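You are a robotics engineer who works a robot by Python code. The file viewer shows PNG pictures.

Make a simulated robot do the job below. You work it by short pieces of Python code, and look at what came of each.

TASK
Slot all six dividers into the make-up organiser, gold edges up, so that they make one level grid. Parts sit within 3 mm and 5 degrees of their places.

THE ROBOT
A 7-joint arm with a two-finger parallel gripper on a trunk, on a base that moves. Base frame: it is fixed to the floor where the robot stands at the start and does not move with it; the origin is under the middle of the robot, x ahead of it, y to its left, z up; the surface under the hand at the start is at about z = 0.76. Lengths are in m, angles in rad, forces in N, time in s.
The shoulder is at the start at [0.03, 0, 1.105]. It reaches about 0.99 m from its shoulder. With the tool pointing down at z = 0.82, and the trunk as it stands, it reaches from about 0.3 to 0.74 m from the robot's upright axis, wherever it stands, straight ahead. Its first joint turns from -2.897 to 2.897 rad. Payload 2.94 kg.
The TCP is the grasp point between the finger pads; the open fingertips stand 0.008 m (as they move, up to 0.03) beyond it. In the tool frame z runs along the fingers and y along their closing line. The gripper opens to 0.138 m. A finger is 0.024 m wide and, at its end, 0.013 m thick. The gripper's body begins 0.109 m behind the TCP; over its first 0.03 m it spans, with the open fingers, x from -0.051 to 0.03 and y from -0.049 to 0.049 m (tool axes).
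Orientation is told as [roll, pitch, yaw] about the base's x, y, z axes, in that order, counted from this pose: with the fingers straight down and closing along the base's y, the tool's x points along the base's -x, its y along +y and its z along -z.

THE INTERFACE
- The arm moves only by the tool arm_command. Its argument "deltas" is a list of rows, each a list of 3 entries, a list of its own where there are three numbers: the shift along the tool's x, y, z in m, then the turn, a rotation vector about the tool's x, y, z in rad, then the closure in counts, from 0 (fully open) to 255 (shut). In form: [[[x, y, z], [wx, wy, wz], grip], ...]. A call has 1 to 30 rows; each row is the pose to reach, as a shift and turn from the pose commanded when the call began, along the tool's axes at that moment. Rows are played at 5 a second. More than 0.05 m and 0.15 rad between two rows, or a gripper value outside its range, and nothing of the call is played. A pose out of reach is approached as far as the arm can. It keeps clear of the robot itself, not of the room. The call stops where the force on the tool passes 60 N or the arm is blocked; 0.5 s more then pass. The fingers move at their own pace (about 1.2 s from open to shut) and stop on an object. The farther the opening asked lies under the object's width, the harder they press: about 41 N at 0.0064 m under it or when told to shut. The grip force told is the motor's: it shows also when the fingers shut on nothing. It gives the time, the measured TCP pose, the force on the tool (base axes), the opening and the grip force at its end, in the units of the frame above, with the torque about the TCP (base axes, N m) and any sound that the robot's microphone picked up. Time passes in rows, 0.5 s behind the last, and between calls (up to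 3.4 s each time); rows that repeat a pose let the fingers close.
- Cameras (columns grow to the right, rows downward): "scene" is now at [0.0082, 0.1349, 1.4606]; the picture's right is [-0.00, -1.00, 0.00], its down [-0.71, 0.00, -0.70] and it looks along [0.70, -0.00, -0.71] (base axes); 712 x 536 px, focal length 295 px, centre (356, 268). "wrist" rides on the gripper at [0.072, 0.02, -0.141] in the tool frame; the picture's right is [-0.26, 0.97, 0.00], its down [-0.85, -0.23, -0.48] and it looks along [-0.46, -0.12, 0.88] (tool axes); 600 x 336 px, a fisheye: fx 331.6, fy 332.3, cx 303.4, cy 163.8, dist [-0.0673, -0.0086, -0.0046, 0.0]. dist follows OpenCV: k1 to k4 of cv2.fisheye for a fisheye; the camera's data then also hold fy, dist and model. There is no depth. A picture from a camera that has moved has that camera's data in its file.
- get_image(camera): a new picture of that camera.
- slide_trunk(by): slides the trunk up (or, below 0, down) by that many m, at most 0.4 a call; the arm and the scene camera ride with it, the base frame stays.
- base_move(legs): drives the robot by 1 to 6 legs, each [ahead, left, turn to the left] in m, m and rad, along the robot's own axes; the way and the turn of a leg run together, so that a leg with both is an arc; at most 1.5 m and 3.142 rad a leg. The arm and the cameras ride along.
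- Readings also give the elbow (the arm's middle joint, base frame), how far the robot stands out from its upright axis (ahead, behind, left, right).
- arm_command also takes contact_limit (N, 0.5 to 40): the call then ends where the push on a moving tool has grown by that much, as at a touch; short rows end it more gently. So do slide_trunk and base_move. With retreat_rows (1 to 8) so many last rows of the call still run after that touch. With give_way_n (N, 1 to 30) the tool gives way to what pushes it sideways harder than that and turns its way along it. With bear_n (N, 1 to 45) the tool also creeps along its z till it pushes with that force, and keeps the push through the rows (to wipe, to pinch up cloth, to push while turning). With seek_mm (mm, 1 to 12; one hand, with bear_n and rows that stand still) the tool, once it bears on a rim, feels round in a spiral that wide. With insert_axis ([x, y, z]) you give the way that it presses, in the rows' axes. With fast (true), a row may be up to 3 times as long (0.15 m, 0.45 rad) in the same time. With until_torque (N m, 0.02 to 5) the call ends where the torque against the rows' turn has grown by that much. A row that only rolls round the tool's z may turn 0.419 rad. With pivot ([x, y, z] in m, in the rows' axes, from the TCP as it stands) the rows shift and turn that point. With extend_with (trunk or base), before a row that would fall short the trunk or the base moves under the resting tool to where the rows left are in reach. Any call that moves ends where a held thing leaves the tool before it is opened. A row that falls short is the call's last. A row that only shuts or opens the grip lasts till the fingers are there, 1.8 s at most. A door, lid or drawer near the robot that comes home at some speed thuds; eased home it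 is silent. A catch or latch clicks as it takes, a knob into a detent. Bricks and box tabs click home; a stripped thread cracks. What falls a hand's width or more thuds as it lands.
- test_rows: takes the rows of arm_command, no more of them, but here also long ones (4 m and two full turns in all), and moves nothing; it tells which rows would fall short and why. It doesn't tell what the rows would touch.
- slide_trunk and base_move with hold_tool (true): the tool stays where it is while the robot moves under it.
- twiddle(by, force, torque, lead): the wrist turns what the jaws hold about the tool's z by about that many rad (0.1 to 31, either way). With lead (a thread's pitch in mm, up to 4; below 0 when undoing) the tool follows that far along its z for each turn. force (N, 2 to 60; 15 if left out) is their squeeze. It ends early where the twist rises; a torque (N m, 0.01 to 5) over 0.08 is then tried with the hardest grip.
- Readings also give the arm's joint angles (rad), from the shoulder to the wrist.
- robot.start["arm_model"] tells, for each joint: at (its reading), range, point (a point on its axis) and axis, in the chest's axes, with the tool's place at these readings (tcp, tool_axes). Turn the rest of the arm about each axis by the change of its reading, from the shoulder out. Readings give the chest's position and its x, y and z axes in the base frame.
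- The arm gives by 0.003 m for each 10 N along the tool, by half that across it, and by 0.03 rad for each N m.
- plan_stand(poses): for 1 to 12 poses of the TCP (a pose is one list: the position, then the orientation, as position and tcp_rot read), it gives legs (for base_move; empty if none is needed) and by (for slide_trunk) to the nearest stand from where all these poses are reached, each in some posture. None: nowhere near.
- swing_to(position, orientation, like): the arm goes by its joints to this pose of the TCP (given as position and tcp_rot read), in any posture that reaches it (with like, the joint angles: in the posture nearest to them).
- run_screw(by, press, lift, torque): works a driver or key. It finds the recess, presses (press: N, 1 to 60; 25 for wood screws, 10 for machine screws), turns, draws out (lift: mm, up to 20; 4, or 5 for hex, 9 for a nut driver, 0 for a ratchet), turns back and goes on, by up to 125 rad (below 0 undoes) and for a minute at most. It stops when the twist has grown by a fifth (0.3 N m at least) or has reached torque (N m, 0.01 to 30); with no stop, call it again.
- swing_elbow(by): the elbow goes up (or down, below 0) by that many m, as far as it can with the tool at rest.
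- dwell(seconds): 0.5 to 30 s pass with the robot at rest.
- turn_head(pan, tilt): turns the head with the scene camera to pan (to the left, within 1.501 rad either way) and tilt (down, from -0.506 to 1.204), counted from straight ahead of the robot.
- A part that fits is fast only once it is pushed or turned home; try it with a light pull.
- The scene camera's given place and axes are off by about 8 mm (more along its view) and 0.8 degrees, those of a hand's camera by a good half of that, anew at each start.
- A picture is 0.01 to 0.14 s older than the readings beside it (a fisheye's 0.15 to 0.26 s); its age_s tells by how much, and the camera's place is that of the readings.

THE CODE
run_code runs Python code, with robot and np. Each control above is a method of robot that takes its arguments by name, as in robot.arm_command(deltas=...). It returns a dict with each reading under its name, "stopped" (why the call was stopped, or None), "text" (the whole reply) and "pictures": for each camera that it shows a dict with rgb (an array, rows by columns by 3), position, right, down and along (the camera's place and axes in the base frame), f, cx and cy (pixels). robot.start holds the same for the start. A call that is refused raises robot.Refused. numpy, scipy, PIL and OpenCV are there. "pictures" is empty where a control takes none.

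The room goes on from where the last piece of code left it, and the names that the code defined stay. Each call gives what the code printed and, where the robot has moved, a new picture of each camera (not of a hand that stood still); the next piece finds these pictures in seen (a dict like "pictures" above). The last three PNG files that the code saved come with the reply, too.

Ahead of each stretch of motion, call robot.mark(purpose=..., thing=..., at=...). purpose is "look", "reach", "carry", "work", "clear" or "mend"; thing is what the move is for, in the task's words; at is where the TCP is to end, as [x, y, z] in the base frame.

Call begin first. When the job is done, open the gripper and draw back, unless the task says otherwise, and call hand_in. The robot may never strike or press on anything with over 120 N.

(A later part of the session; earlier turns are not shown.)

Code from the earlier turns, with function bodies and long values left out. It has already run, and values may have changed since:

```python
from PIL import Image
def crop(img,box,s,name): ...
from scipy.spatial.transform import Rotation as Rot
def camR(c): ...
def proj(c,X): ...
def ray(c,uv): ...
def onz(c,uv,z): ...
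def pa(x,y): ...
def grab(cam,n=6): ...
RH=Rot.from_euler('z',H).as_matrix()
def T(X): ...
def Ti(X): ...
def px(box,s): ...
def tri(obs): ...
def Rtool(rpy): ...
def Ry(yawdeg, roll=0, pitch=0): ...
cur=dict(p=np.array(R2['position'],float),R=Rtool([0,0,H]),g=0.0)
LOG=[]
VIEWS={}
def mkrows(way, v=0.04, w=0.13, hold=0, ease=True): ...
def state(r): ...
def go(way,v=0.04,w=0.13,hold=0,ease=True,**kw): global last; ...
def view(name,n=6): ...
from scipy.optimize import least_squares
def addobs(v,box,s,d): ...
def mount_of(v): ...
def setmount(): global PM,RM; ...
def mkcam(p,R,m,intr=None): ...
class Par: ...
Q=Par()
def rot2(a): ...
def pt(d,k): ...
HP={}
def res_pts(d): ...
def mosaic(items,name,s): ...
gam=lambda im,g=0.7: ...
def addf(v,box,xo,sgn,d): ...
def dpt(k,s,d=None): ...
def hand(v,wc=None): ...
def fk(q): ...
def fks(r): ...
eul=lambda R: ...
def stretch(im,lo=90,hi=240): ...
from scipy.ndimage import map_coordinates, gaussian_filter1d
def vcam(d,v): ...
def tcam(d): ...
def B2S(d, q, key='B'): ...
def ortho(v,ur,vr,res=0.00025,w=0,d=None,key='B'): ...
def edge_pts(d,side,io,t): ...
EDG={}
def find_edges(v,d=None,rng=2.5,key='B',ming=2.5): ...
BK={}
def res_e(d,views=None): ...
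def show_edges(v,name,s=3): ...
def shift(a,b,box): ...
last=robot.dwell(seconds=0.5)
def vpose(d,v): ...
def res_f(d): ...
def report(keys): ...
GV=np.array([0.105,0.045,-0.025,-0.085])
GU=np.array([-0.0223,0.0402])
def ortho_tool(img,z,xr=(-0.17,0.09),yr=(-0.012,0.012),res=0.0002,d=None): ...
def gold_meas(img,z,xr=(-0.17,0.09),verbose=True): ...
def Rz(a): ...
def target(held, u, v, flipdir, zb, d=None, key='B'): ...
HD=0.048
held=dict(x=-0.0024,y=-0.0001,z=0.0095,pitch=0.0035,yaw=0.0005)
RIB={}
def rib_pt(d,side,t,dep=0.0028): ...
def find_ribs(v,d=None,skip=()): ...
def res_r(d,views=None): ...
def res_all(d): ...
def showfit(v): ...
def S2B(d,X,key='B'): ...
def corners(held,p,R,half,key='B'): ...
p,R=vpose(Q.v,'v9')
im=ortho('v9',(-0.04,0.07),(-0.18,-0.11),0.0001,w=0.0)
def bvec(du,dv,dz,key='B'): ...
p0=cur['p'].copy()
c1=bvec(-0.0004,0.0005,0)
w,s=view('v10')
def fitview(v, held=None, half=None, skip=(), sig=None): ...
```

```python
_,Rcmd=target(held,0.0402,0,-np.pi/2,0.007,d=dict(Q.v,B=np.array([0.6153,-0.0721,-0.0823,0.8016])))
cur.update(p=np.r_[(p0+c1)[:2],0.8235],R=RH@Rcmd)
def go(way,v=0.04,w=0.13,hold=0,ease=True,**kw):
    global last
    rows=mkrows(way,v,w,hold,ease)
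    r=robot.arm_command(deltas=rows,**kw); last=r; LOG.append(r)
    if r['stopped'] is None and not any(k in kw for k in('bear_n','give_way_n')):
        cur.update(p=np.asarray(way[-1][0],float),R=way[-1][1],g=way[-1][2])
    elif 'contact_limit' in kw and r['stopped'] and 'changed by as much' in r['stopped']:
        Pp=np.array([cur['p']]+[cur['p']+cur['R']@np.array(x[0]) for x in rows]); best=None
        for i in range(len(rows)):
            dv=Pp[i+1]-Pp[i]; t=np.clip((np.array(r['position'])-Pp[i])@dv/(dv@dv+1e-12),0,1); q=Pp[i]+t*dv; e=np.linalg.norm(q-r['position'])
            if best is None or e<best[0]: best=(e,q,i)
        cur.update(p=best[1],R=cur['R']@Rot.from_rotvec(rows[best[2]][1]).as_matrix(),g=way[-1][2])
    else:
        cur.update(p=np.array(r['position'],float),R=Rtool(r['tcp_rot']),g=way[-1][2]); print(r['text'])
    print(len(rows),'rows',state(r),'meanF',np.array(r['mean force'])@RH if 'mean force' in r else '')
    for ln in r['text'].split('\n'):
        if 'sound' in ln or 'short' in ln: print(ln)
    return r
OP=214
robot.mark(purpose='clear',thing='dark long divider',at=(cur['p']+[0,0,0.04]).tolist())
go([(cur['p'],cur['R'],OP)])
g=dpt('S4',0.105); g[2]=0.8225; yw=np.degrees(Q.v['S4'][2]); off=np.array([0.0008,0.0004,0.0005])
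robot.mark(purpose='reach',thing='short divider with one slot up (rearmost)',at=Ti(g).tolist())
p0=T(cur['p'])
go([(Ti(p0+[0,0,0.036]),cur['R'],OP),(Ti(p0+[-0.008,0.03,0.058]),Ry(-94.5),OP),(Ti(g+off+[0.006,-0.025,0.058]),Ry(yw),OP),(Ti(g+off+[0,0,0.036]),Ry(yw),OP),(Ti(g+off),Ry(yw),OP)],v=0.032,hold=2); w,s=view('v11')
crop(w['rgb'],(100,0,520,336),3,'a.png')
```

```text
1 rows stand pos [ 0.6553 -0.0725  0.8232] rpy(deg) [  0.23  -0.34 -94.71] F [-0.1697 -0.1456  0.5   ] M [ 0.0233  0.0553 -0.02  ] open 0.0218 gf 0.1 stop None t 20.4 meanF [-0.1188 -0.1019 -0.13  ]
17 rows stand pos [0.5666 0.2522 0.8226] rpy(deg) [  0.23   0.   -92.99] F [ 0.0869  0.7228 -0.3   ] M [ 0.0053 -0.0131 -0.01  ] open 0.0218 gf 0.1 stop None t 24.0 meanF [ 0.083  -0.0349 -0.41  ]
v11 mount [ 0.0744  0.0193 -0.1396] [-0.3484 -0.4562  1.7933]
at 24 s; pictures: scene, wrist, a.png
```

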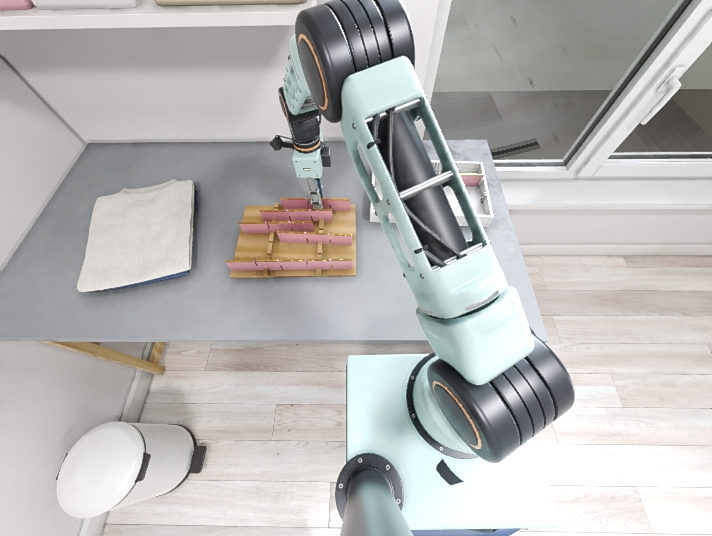

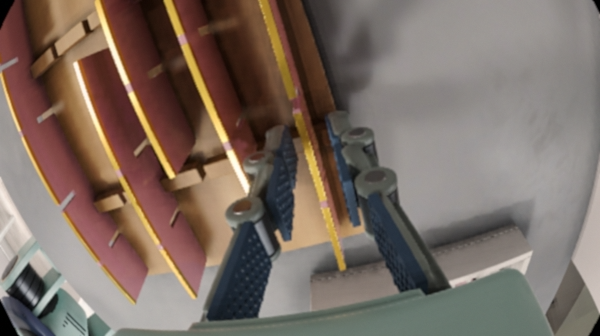

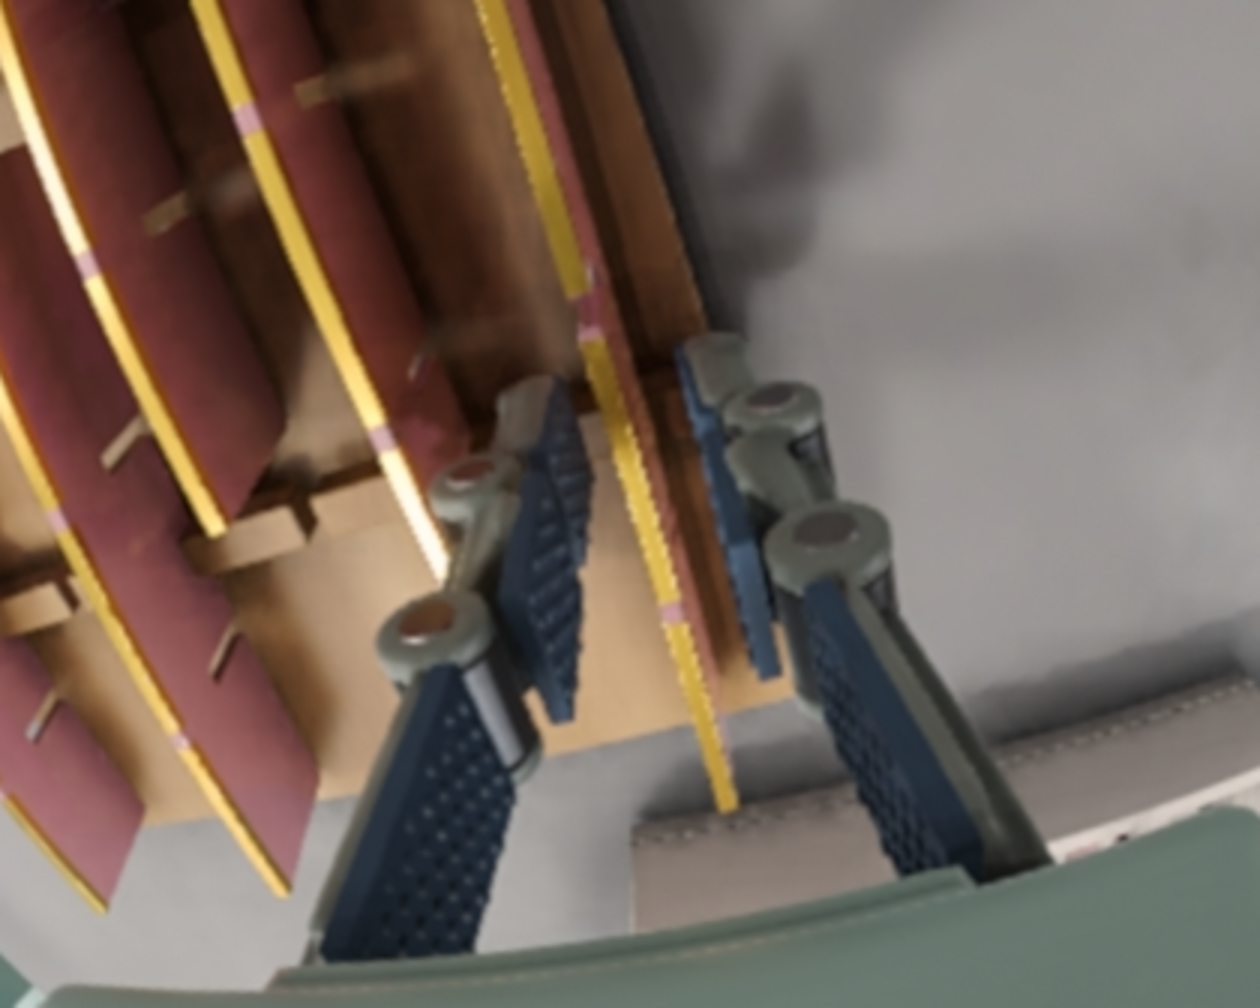

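```python
pf,_=gold_meas(w['rgb'],0.0105)
assert abs(pf[1])<0.002
go([(cur['p'],cur['R'],255)],hold=2); w,s=view('v12'); gold_meas(w['rgb'],0.0105)
print(hand(VIEWS['v12'])[0],eul(hand(VIEWS['v12'])[1]))
```

```text
line: y0 -1.49 mm, slope 0.05 deg, width 4.35, n 36, x -0.089..0.079, rms 0.07 edges [(np.float64(82.9), '+'), (np.float64(31.7), '-'), (np.float64(23.2), '+'), (np.float64(-31.8), '-'), (np.float64(-37.1), '+'), (np.float64(-93.6), '-')]
3 rows stand pos [0.5667 0.2522 0.8225] rpy(deg) [  0.23   0.   -92.99] F [0.2472 0.33   0.4   ] M [-0.0461  0.0194  0.    ] open 0.0041 gf 39.0 stop None t 25.2 meanF [-0.0567 -0.1606  0.04  ]
v12 mount [ 0.0744  0.0192 -0.1396] [-0.3482 -0.4562  1.7933]
line: y0 -0.09 mm, slope 0.00 deg, width 4.40, n 20, x -0.089..0.079, rms 0.05 edges [(np.float64(82.5), '+'), (np.float64(32.0), '-'), (np.float64(23.7), '+'), (np.float64(-59.4), '+'), (np.float64(-93.4), '-')]
[0.567  0.2522 0.8222] [  0.2123  -0.0775 -92.9958]
at 25 s; pictures: scene, wrist
```

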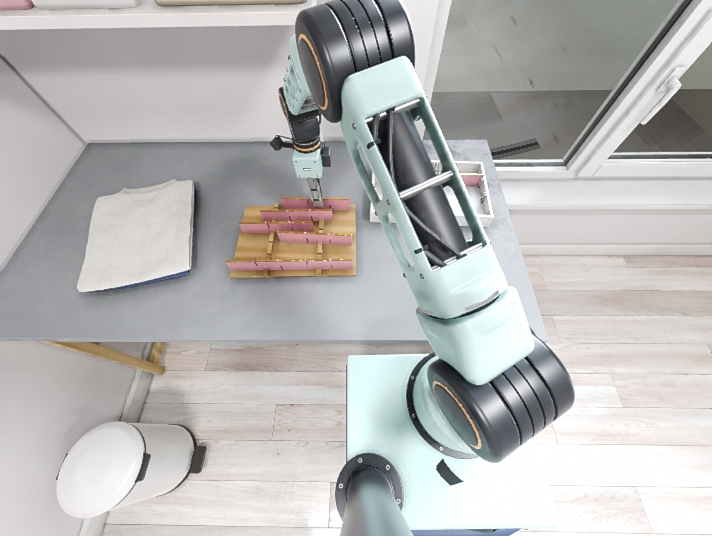

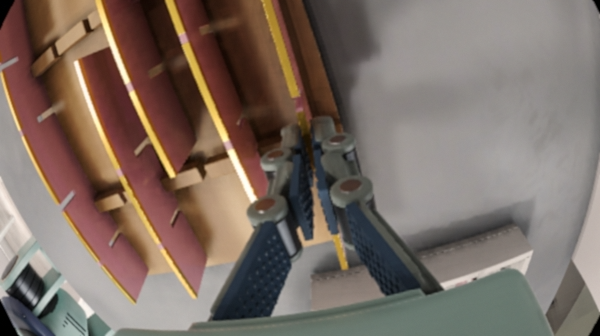

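```python
def mkheld(v,x,z,y=-0.0001,yaw=0.0008):
    p,R=hand(VIEWS[v]); pitch=np.arctan(R[2,0]/R[2,2])
    assert abs((R@Rot.from_rotvec([0,pitch,0]).apply([1,0,0]))[2])<1e-6
    return dict(x=x,y=y,z=z,pitch=pitch,yaw=yaw)
held=mkheld('v12',0.0056,0.0105); print(held)
def carry_short(held,iv):
    p,R=target(held,0,Q.v['GV'][iv],0,0.018); p0=T(cur['p']); yaw0=eul(RH.T@cur['R'])[2]; yaw1=eul(R)[2]; print(p,eul(R))
    robot.mark(purpose='carry',thing=NAME,at=Ti(p-[0,0,0.054]).tolist())
    a=p0+[0,0,0.064]; b=p+[0,0,0.012]
    way=[(Ti(p0+[0,0,0.03]),cur['R'],255),(Ti(a),cur['R'],255),(Ti(a+0.12*(b-a)+[0,0,0.014]),Ry(yaw0+0.12*(yaw1-yaw0)),255),(Ti(a+0.92*(b-a)+[0,0,0.008]),Ry(yaw0+0.96*(yaw1-yaw0)),255),(Ti(p+[0.0004,0,0]),RH@R,255)]
    t=robot.test_rows(deltas=mkrows(way,0.033,0.12,3))['text']; assert 'every row' in t,t
    return go(way,v=0.033,w=0.12,hold=3)
NAME='short divider with one slot up (first)'
carry_short(held,2); w,s=view('v13')
crop(w['rgb'],(60,0,560,336),3,'a.png')
gold_meas(w['rgb'],held['z'])
C=fitview('v13',held,0.0992)
```

```text
{'x': 0.0056, 'y': -0.0001, 'z': 0.0105, 'pitch': np.float64(0.0013533984580893655), 'yaw': 0.0008}
[ 0.6187 -0.0971  0.8781] [-0.     -0.0775 -4.682 ]
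20 rows stand pos [ 0.6187 -0.0975  0.876 ] rpy(deg) [ 0.11 -0.34 -4.98] F [ 0.  0. -1.] M [-0.0262 -0.0107 -0.05  ] open 0.0041 gf 38.6 stop None t 29.3 meanF [ 0.0971 -0.1819 -0.42  ]
v13 mount [ 0.0751  0.0206 -0.1401] [-0.3488 -0.455   1.7919]
line: y0 -0.58 mm, slope 0.51 deg, width 3.65, n 15, x -0.001..0.079, rms 0.14 edges [(np.float64(82.4), '+'), (np.float64(31.8), '-'), (np.float64(23.9), '+'), (np.float64(-5.9), '-')]
e [-1.7603 -0.8642  0.4287 -1.8079 -0.5287 -1.871 ] sd [0.1526 0.2001 0.0697 0.9889 1.0105 0.6426]
v13 [('no', 12, -0.31), ('ni', 15, -0.67), ('fo', 51, -0.21), ('fi', 42, -0.48), ('lo', 33, -0.34), ('li', 26, -0.19), ('ro', 46, -0.23), ('ri', 38, -0.13)]
[('f0', 4.8, 0.0), ('f1', 5.0, -0.2), ('l0', 4.8, 0.4), ('r0', 4.4, -0.2)]
[ 0.6166 -0.0972  0.8764] [ 0.0194 -0.454  -5.048 ]
[[-100.9088  -24.685    15.6294]
 [  97.4828  -25.9525   16.9329]
 [-101.2243  -24.6995   63.6284]
 [  97.1674  -25.9671   64.9319]]
at 29 s; pictures: scene, wrist, a.png
```

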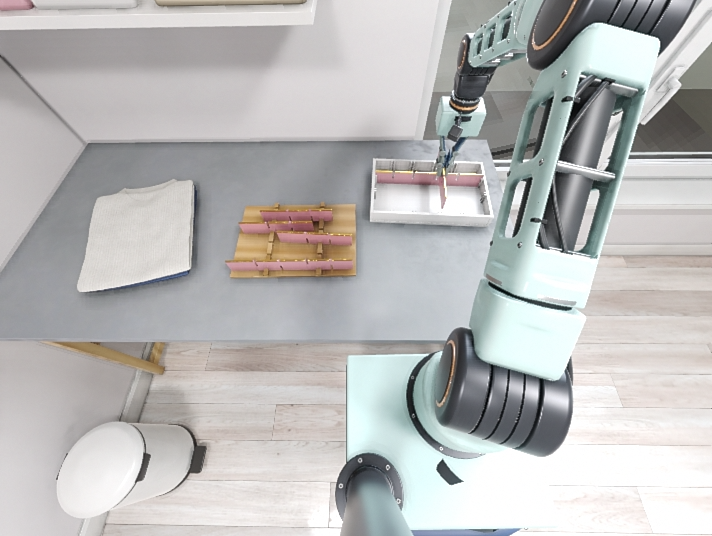

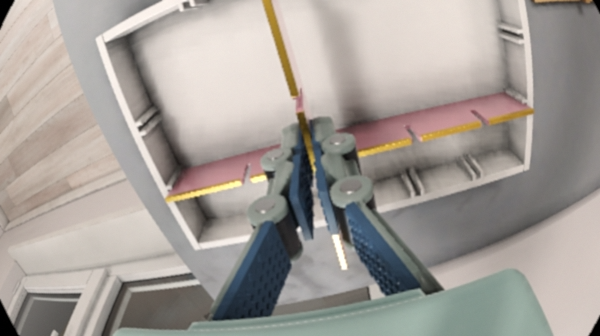

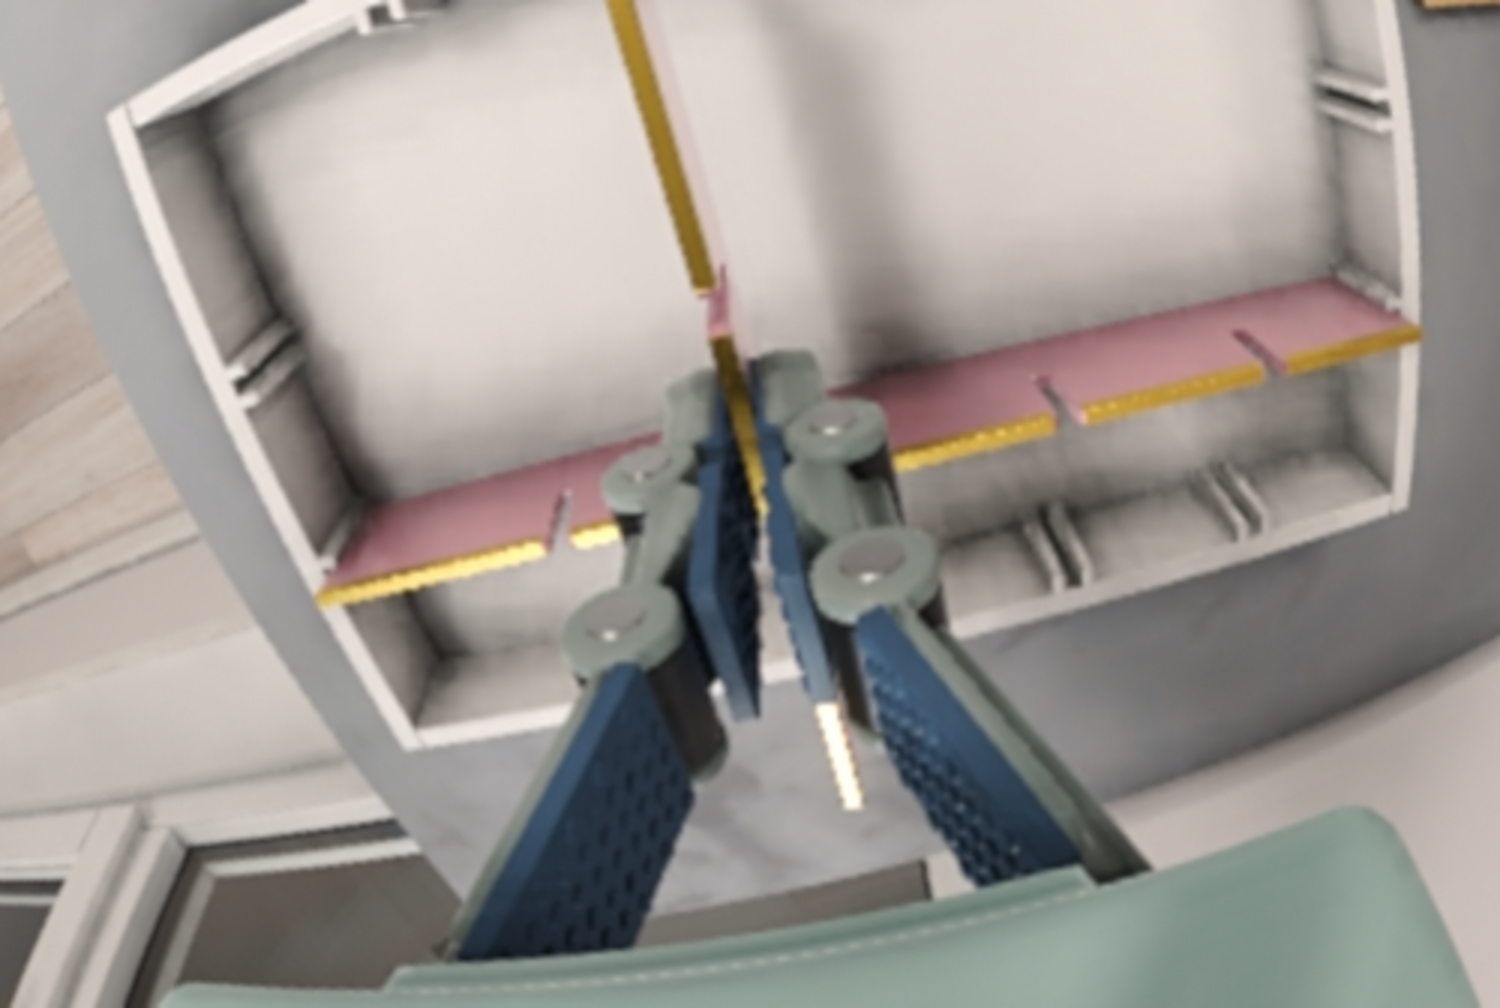

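```python
addobs('v11',(100,0),3,{'S4.1':(586,318),'S4.2':(672,612),'S4.3':(729,811),'S3.1':(247,121),'S3.2':(384,438),'S2.2':(87,265),'S2.3':(216,533),'S1.1':(58,519),'S1.2':(181,742),'S1.3':(285,895),'L1.5':(103,911)})
for v in ('v10','v11','v13'):
    e=Q.v.get('e'+v,np.zeros(6)); Q.add('e'+v,np.zeros(6),[.0006]*3+[.0012]*3); Q.v['e'+v]=e
setmount(); HP.clear()
o=Q.solve(res_all,loss='soft_l1')
report(['m','intr','zt','sL','sS','B','Bs','Bt','GV','GU','S1','S2','S3','L1','ev6','ev8','ev9','ev10','ev11','ev13'])
showfit('v13')
gold_meas(VIEWS['v11']['w']['rgb'],0.0105);gold_meas(VIEWS['v12']['w']['rgb'],0.0105); gold_meas(VIEWS['v13']['w']['rgb'],0.0105,xr=(0.02,0.09))
p,R=vpose(Q.v,'v11')
for s_ in np.r_[0,Q.v['sS']]: print(R.T@(dpt('S4',s_)-p))
Image.fromarray(np.vstack([ortho_tool(VIEWS[v]['w']['rgb'],0.0105,(-0.11,0.09),res=0.00015)[0] for v in ('v12','v13')]+[ortho_tool(VIEWS['v13']['w']['rgb'],0.0585,(-0.11,0.09),res=0.00015)[0]])).save('a.png')
Image.fromarray(ortho('v13',(-0.115,0.115),(-0.175,0.175),0.00025,w=0.0115)).save('b.png')
```

```text
m [ 0.0045 -0.0023 -0.0069 -0.0003 -0.01   -0.0013] [0.0005 0.0002 0.0015 0.0012 0.0011 0.0011]
intr [-0.      0.4529  0.0628] [0.0006 0.3509 0.2904]
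zt [0.8131] [0.0014]
sL [0.0541 0.1142 0.1838 0.2436 0.3178] [0.0005 0.0005 0.0005 0.0006 0.0008]
sS [0.0771 0.139  0.1982] [0.0002 0.0003 0.0004]
B [ 0.6151 -0.0713 -0.0819  0.8027] [0.0003 0.0005 0.001  0.0014]
Bs [0.2155 0.3353] [0.0003 0.0005]
Bt [0.0075] [0.0001]
GV [ 0.1048  0.045  -0.0251 -0.085 ] [0.0002 0.0002 0.0002 0.0002]
GU [-0.0222  0.0399] [0.0002 0.0002]
S1 [ 0.4566  0.355  -1.6575] [0.0004 0.0007 0.0022]
S2 [ 0.4873  0.4618 -1.5777] [0.0008 0.0008 0.0044]
S3 [ 0.5268  0.4103 -1.5704] [0.0005 0.0008 0.0028]
L1 [ 0.3681  0.4737 -1.577 ] [0.0006 0.001  0.0019]
ev6 [-0.     -0.0005  0.0001 -0.0005 -0.001  -0.    ] [0.0004 0.0005 0.0004 0.001  0.0013 0.0008]
ev8 [ 0.0003  0.0005 -0.0007  0.0004  0.0006  0.    ] [0.0003 0.0004 0.0003 0.0009 0.001  0.0006]
ev9 [-0.0001 -0.0005 -0.0002 -0.0006 -0.0001  0.0005] [0.0003 0.0004 0.0003 0.0009 0.001  0.0007]
ev10 [-0.0001  0.0004  0.0003  0.0004  0.0003 -0.0001] [0.0003 0.0004 0.0003 0.0009 0.001  0.0007]
ev11 [ 0.0013  0.0006  0.0001 -0.0001  0.0002  0.0005] [0.0004 0.0004 0.0004 0.0012 0.0012 0.0011]
ev13 [-0.0012 -0.0005  0.0003 -0.0008 -0.0002 -0.0008] [0.0006 0.0005 0.0003 0.001  0.001  0.0008]
v13 [('no', 12, -0.3), ('ni', 15, -0.53), ('fo', 51, -0.19), ('fi', 42, -0.39), ('lo', 33, -0.26), ('li', 26, -0.17), ('ro', 46, -0.15), ('ri', 38, -0.09)]
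[('f0', 4.7, 0.05), ('f1', 4.9, -0.15), ('l0', 4.8, 0.2), ('r0', 4.4, -0.2)]
line: y0 -1.54 mm, slope 0.02 deg, width 4.40, n 38, x -0.093..0.083, rms 0.09 edges [(np.float64(83.6), '+'), (np.float64(32.0), '-'), (np.float64(23.4), '+'), (np.float64(-32.0), '-'), (np.float64(-37.4), '+'), (np.float64(-94.3), '-')]
line: y0 -0.10 mm, slope -0.02 deg, width 4.40, n 21, x -0.093..0.079, rms 0.08 edges [(np.float64(83.1), '+'), (np.float64(32.3), '-'), (np.float64(23.9), '+'), (np.float64(-59.8), '+'), (np.float64(-94.1), '-')]
line: y0 0.02 mm, slope -0.10 deg, width 3.70, n 12, x 0.035..0.079, rms 0.03 edges [(np.float64(83.1), '+'), (np.float64(32.1), '-'), (np.float64(24.1), '+')]
[ 0.1051 -0.0014  0.0092]
[ 0.0279 -0.0014  0.0093]
[-0.034  -0.0014  0.0094]
[-0.0932 -0.0014  0.0095]
at 29 s; pictures: a.png, b.png
```

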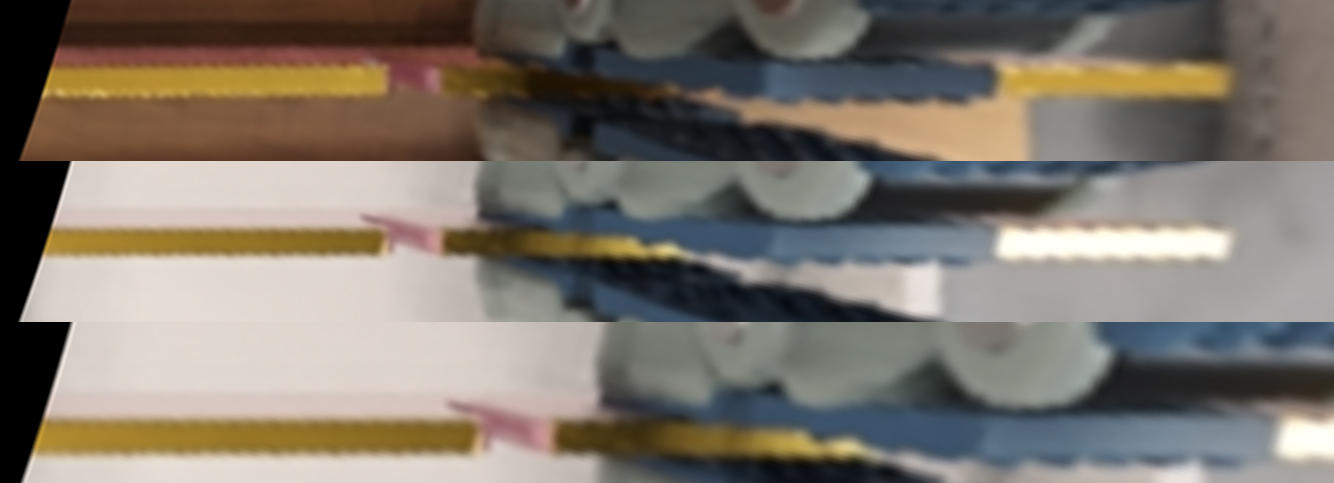

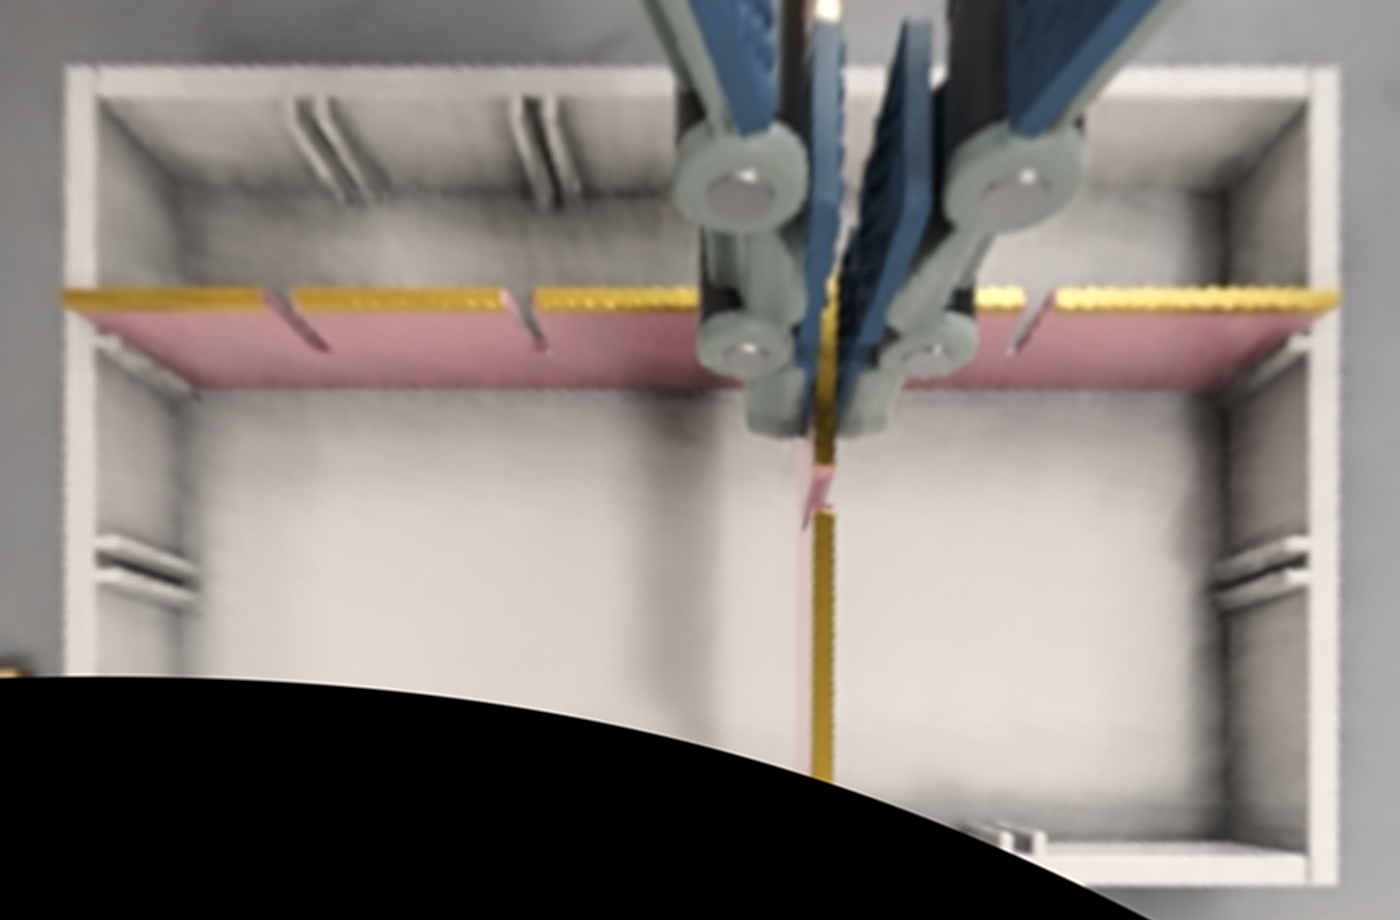

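```python
held.update(x=0.0062,z=0.0095,y=-0.00005,yaw=0.0)
def correct(v,held,u,vv,flip,zb,tilt=0.5):
    # commanded pose that moves the divider from where picture v shows it to its place
    p,R=vpose(Q.v,v); pt_,Rt=target(held,u,vv,flip,zb)
    rv=Rot.from_matrix(Rt@R.T).as_rotvec(); rv[:2]*=tilt; dR=Rot.from_rotvec(rv).as_matrix()
    Rh=Rot.from_rotvec([0,held['pitch'],held['yaw']]).as_matrix(); ob=np.array([held['x'],held['y'],held['z']])+Rh@[0,0,HD]
    dp=(pt_+Rt@ob)-(p+dR@R@ob)
    print('correction mm',dp*1e3,'deg',np.degrees(rv))
    return cur['p']+RH@dp,RH@dR@RH.T@cur['R']
p,R=vpose(Q.v,'v13'); print(corners(held,p,R,0.0992))
pc,Rc=correct('v13',held,0,Q.v['GV'][2],0,0.0135,tilt=0.0)
go([(pc,Rc,255),(pc,Rc,255),(pc+[0,0,-0.052],Rc,255)],v=0.004,w=0.004,ease=False,hold=2,contact_limit=4); w,s=view('v14')
crop(w['rgb'],(60,0,560,336),3,'a.png')
```

```text
[[-100.9488  -24.9178   15.5332]
 [  97.4451  -25.9532   16.7065]
 [-101.233   -24.9815   63.5323]
 [  97.1609  -26.0169   64.7056]]
correction mm [ 1.7775  0.2375 -2.6199] deg [-0.      0.      0.2988]
17 rows stand pos [ 0.6201 -0.0968  0.8236] rpy(deg) [ 0.11 -0.34 -4.58] F [-1.3545  2.1967 -0.2   ] M [ 0.0271  0.0645 -0.09  ] open 0.0041 gf 38.4 stop stopped in row 16: the force on the tool changed by as much as was asked; the commanded pose now lies on the row's line, as far along as the tool got t 33.1 meanF 
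v14 mount [ 0.0732  0.0217 -0.1415] [-0.3477 -0.4533  1.793 ]
at 33 s; pictures: scene, wrist, a.png
```

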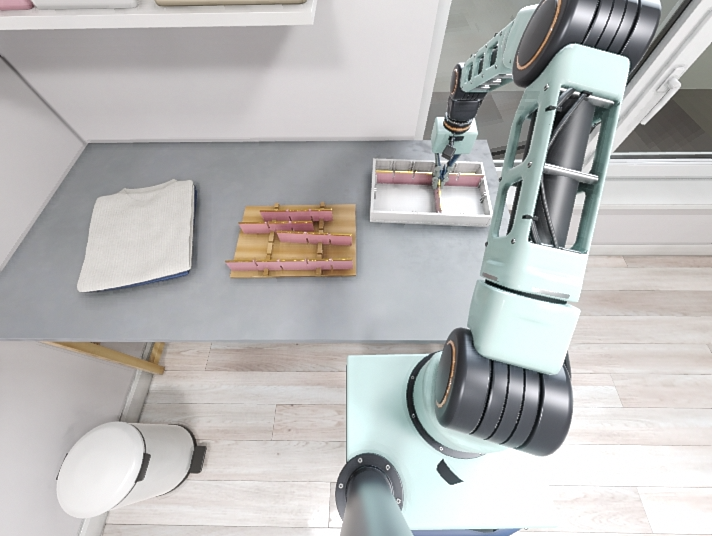

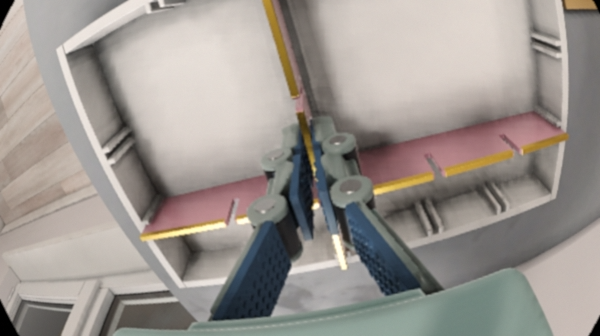

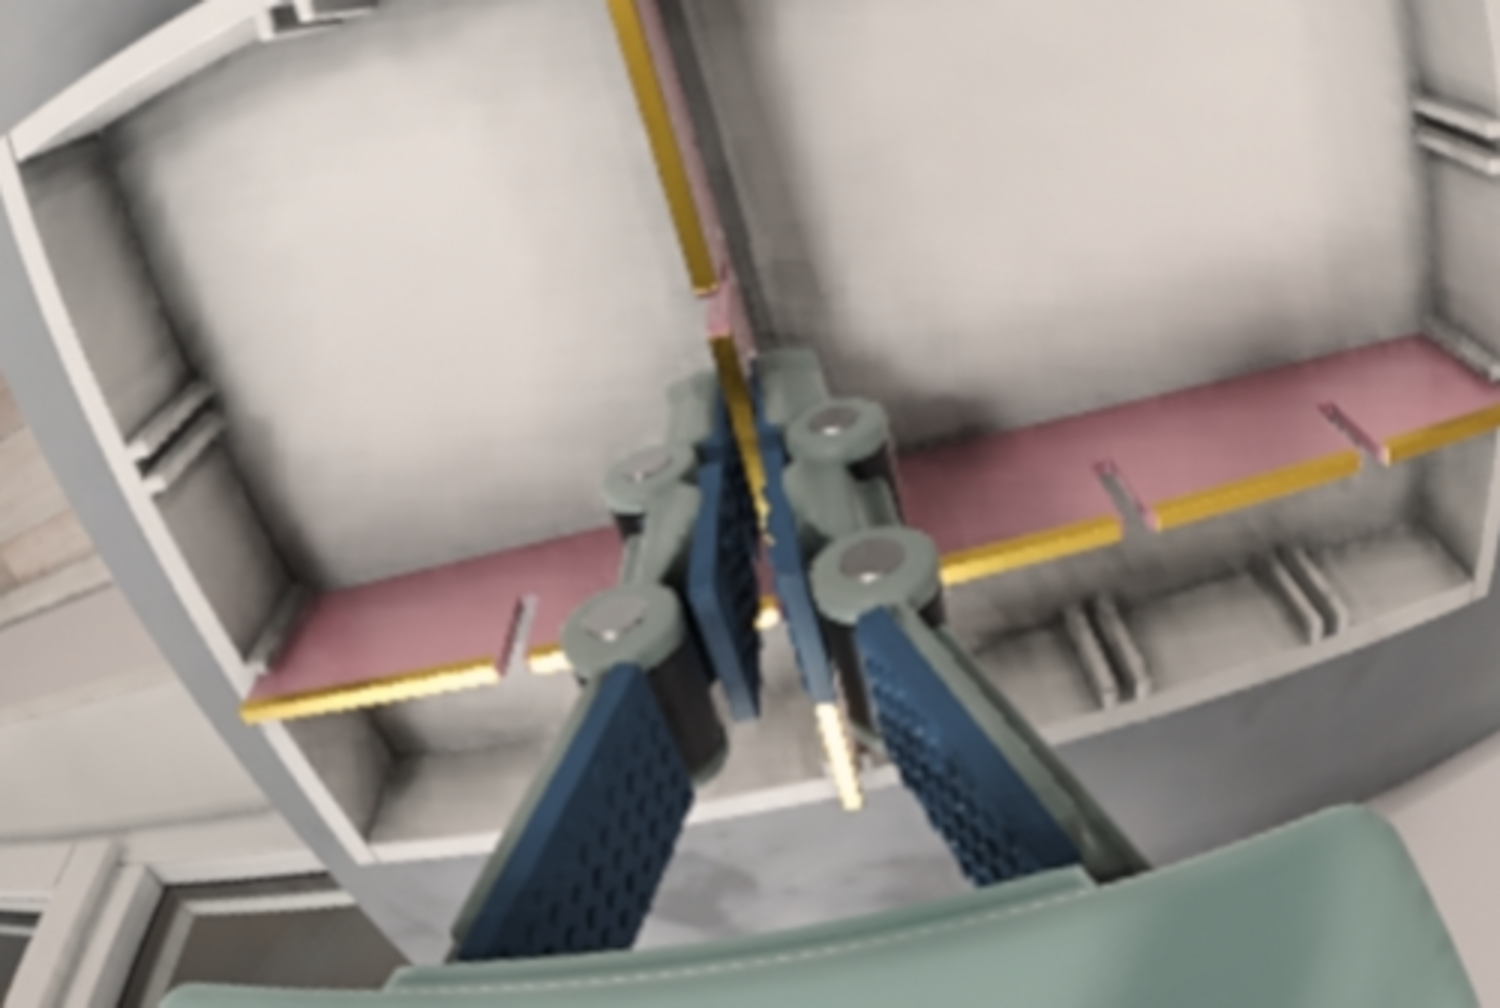

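```python
C=fitview('v14',held,0.0992)
assert C[:2,2].max()<-33.5
OP=228
def release_and_fetch(k,s_,name,yawoff=0,dn=0):
    global NAME
    robot.mark(purpose='clear',thing=NAME,at=(cur['p']+[0,0,0.04]).tolist())
    go([(cur['p'],cur['R'],OP)])
    NAME=name
    g=dpt(k,s_); g[2]=0.8228; g[0]+=dn; yw=np.degrees(Q.v[k][2])+yawoff; off=np.array([0.0003,0.0003,0.0003])
    robot.mark(purpose='reach',thing=NAME,at=Ti(g).tolist())
    p0=T(cur['p']); y0=eul(RH.T@cur['R'])[2]; a=p0+[0,0,0.036]; b=g+off+[0,0,0.036]
    way=[(Ti(a),cur['R'],OP),(Ti(a+0.08*(b-a)+[0,0,0.022]),Ry(y0+0.08*(yw-y0)),OP),(Ti(a+0.93*(b-a)+[0,0,0.022]),Ry(y0+0.97*(yw-y0)),OP),(Ti(b),Ry(yw),OP),(Ti(g+off),Ry(yw),OP)]
    t=robot.test_rows(deltas=mkrows(way,0.032,0.125,2))['text']; assert 'every row' in t,t
    return go(way,v=0.032,w=0.125,hold=2)
release_and_fetch('S2',0.105,'short divider with one slot up (second)'); w,s=view('v15')
crop(w['rgb'],(100,0,520,336),3,'a.png'); pf,_=gold_meas(w['rgb'],0.0095)
```

```text
e [-0.9763 -1.471   0.2594 -0.4077  1.0269 -1.9031] sd [0.0967 0.1303 0.0518 0.6761 0.8493 0.5459]
v14 [('no', 13, -0.33), ('ni', 15, -0.51), ('fo', 54, -0.18), ('fi', 41, -0.41), ('lo', 33, -0.31), ('li', 27, -0.23), ('ro', 45, -0.09), ('ri', 38, -0.05)]
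[('f0', 4.7, -0.05), ('f1', 5.1, -0.15), ('l0', 4.8, 0.1), ('r0', 4.5, -0.25)]
[ 0.6196 -0.0968  0.8245] [ 0.1147 -0.2974 -4.6743]
[[-98.6095 -25.0316 -36.0874]
 [ 99.7891 -24.9644 -35.3261]
 [-98.7936 -25.1277  11.9122]
 [ 99.6049 -25.0605  12.6734]]
1 rows stand pos [ 0.6201 -0.0974  0.8238] rpy(deg) [ 0.11 -0.34 -4.64] F [ 0.0335  0.8537 -0.7   ] M [0.0208 0.0238 0.    ] open 0.0148 gf 0.0 stop None t 33.6 meanF [-0.3098  0.5533 -0.13  ]
21 rows stand pos [0.4874 0.3557 0.8238] rpy(deg) [  0.23   0.34 -90.7 ] F [-0.5719 -0.8443 -0.8   ] M [0.0301 0.0199 0.    ] open 0.0148 gf 0.0 stop None t 37.9 meanF [-0.1456  0.1697 -0.68  ]
v15 mount [ 0.0742  0.0193 -0.1405] [-0.3468 -0.4521  1.794 ]
line: y0 -0.65 mm, slope -0.26 deg, width 4.35, n 36, x -0.089..0.083, rms 0.09 edges [(np.float64(83.4), '+'), (np.float64(32.3), '-'), (np.float64(24.1), '+'), (np.float64(-30.4), '-'), (np.float64(-35.7), '+')]
at 38 s; pictures: scene, wrist, a.png
```

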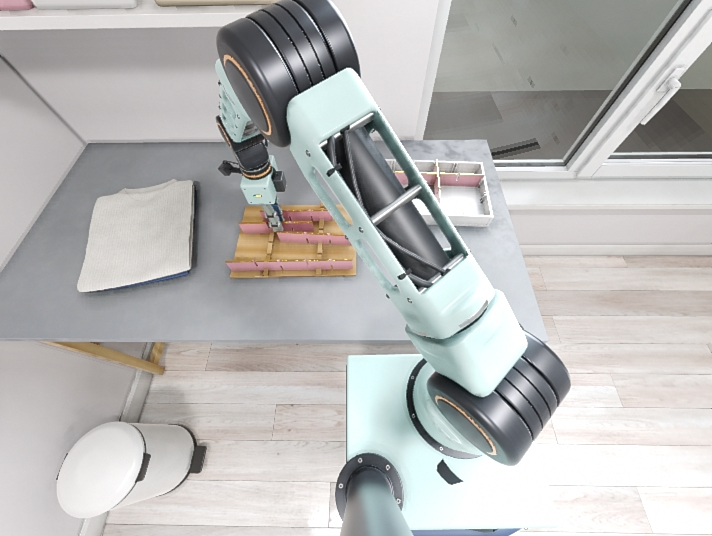

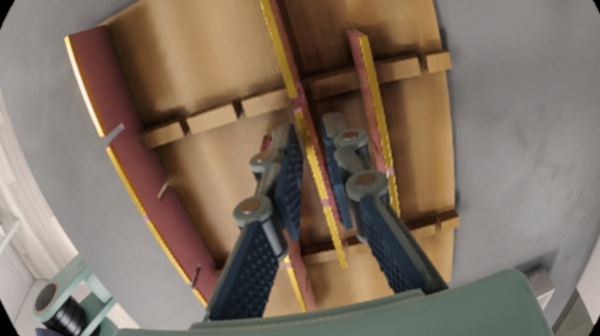

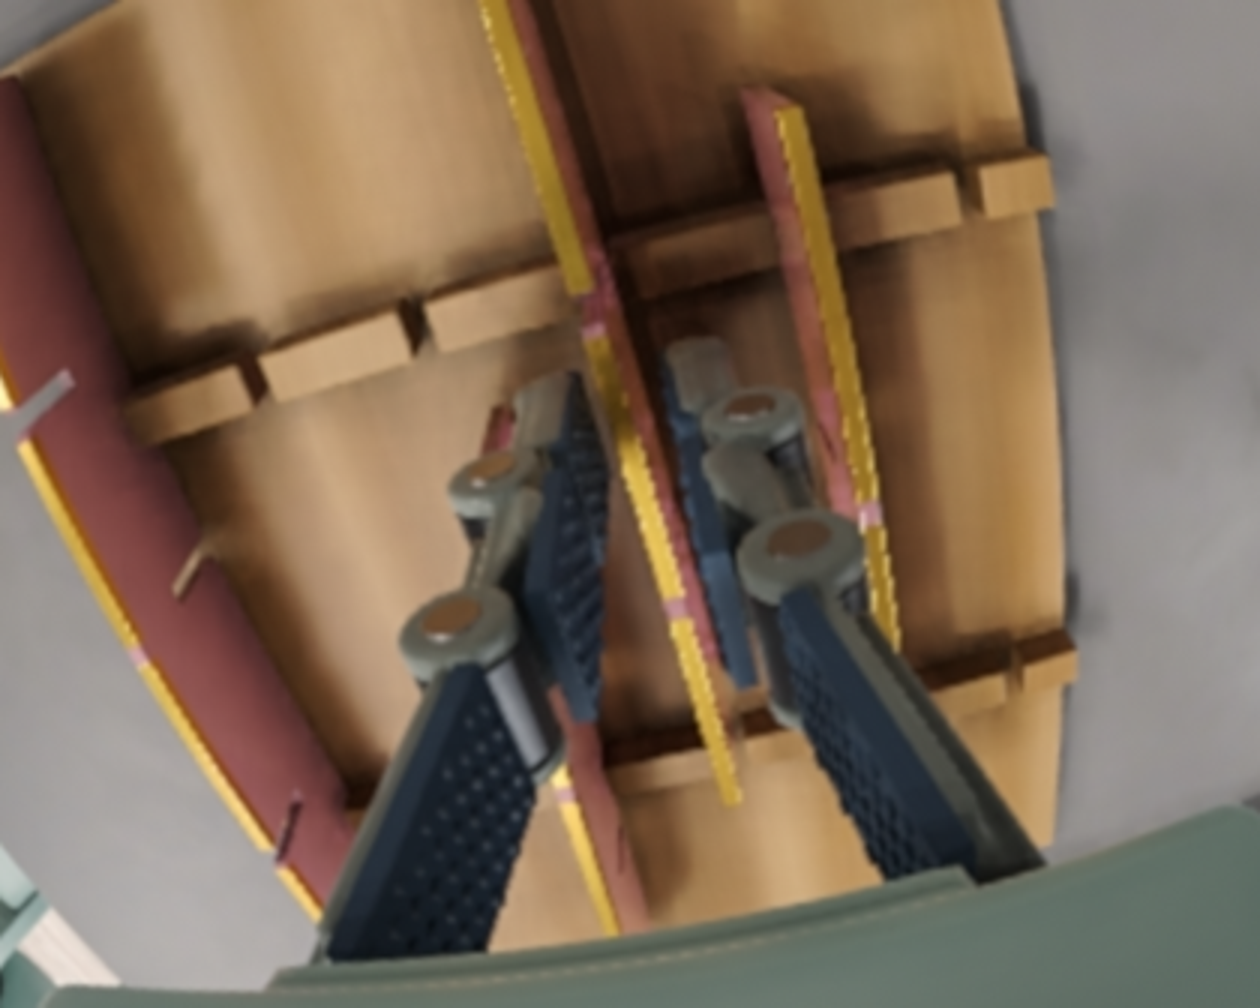

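```python
def fit_held(v,zas,marks,y=-0.00005,yaw=0.0,usev=None):
    # marks: list of (x seen on the plane z=zas, offset from the divider's middle along tool x)
    p,R=hand(VIEWS[v]); pitch=np.arctan(R[2,0]/R[2,2]); z0=p[2]-Q.v['zt'][0]; c=tcam(Q.v)['position']
    def f(q):
        out=[]
        for xs,o in marks:
            X=q[0]+o; Z=q[1]-o*pitch; out.append((c[0]+(X-c[0])*(zas-c[2])/(Z-c[2])-xs)/0.0002)
        return np.r_[out,(q[1]-z0)/0.0006]
    o=least_squares(f,[0,z0],x_scale=1e-3); print('held',o.x*1e3,'z prior',z0*1e3,'pitch',np.degrees(pitch),'res',o.fun)
    return dict(x=o.x[0],y=y,z=o.x[1],pitch=pitch,yaw=yaw)
held=fit_held('v15',0.0095,[(0.0282,0.0222),(-0.03305,-0.0399)])
go([(cur['p'],cur['R'],255)])
assert 0.003<last['opening']<0.005
carry_short(held,0); w,s=view('v16')
crop(w['rgb'],(60,0,560,336),3,'a.png')
gold_meas(w['rgb'],0.0095); gold_meas(w['rgb'],0.0095,xr=(0.02,0.09))
C=fitview('v16',held,0.0992)
```

```text
held [ 5.5253 11.3751] z prior 10.777692357948453 pitch -0.3688331597058491 res [ 0.8547 -0.8525  0.9956]
1 rows stand pos [0.4874 0.3557 0.8236] rpy(deg) [  0.23   0.52 -90.76] F [-0.1456  0.1697  0.    ] M [ 0.033  -0.0247 -0.02  ] open 0.004 gf 38.4 stop None t 38.7 meanF [-0.1835  0.3375 -0.23  ]
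[0.6293 0.0328 0.88  ] [ 0.      0.3688 -4.6936]
20 rows stand pos [0.63   0.0306 0.881 ] rpy(deg) [-0.   -0.17 -5.21] F [ 0.3981 -0.6013 -1.5   ] M [-0.0194 -0.0461 -0.02  ] open 0.004 gf 38.6 stop None t 42.8 meanF [ 0.1086  0.052  -0.42  ]
v16 mount [ 0.0735  0.0193 -0.14  ] [-0.3456 -0.454   1.7935]
line: y0 0.16 mm, slope 0.10 deg, width 3.60, n 19, x -0.089..0.079, rms 0.04 edges [(np.float64(83.0), '+'), (np.float64(32.5), '-'), (np.float64(-58.9), '+'), (np.float64(-92.1), '-')]
line: y0 0.26 mm, slope 0.01 deg, width 3.60, n 12, x 0.035..0.079, rms 0.04 edges [(np.float64(83.0), '+'), (np.float64(32.5), '-')]
e [-0.9179 -0.1883 -0.0353  0.7665 -1.61    1.1016] sd [0.1475 0.1222 0.1741 0.8786 1.0145 0.5568]
v16 [('no', 43, -0.27), ('ni', 21, -0.76), ('fo', 49, -0.15), ('fi', 43, -0.27), ('lo', 38, -0.33), ('li', 29, -0.31), ('ro', 46, -0.13), ('ri', 39, 0.02)]
[('n3', 4.7, 0.25), ('f3', 4.6, -0.6), ('l0', 5.5, 0.05), ('r0', 4.3, -0.25)]
[0.6293 0.0306 0.8808] [ 0.0417 -0.2401 -5.1563]
[[-98.3863 103.5384  17.7108]
 [ 99.996  101.9354  19.8194]
 [-98.8967 103.5076  65.7081]
 [ 99.4856 101.9046  67.8166]]
at 43 s; pictures: scene, wrist, a.png
```

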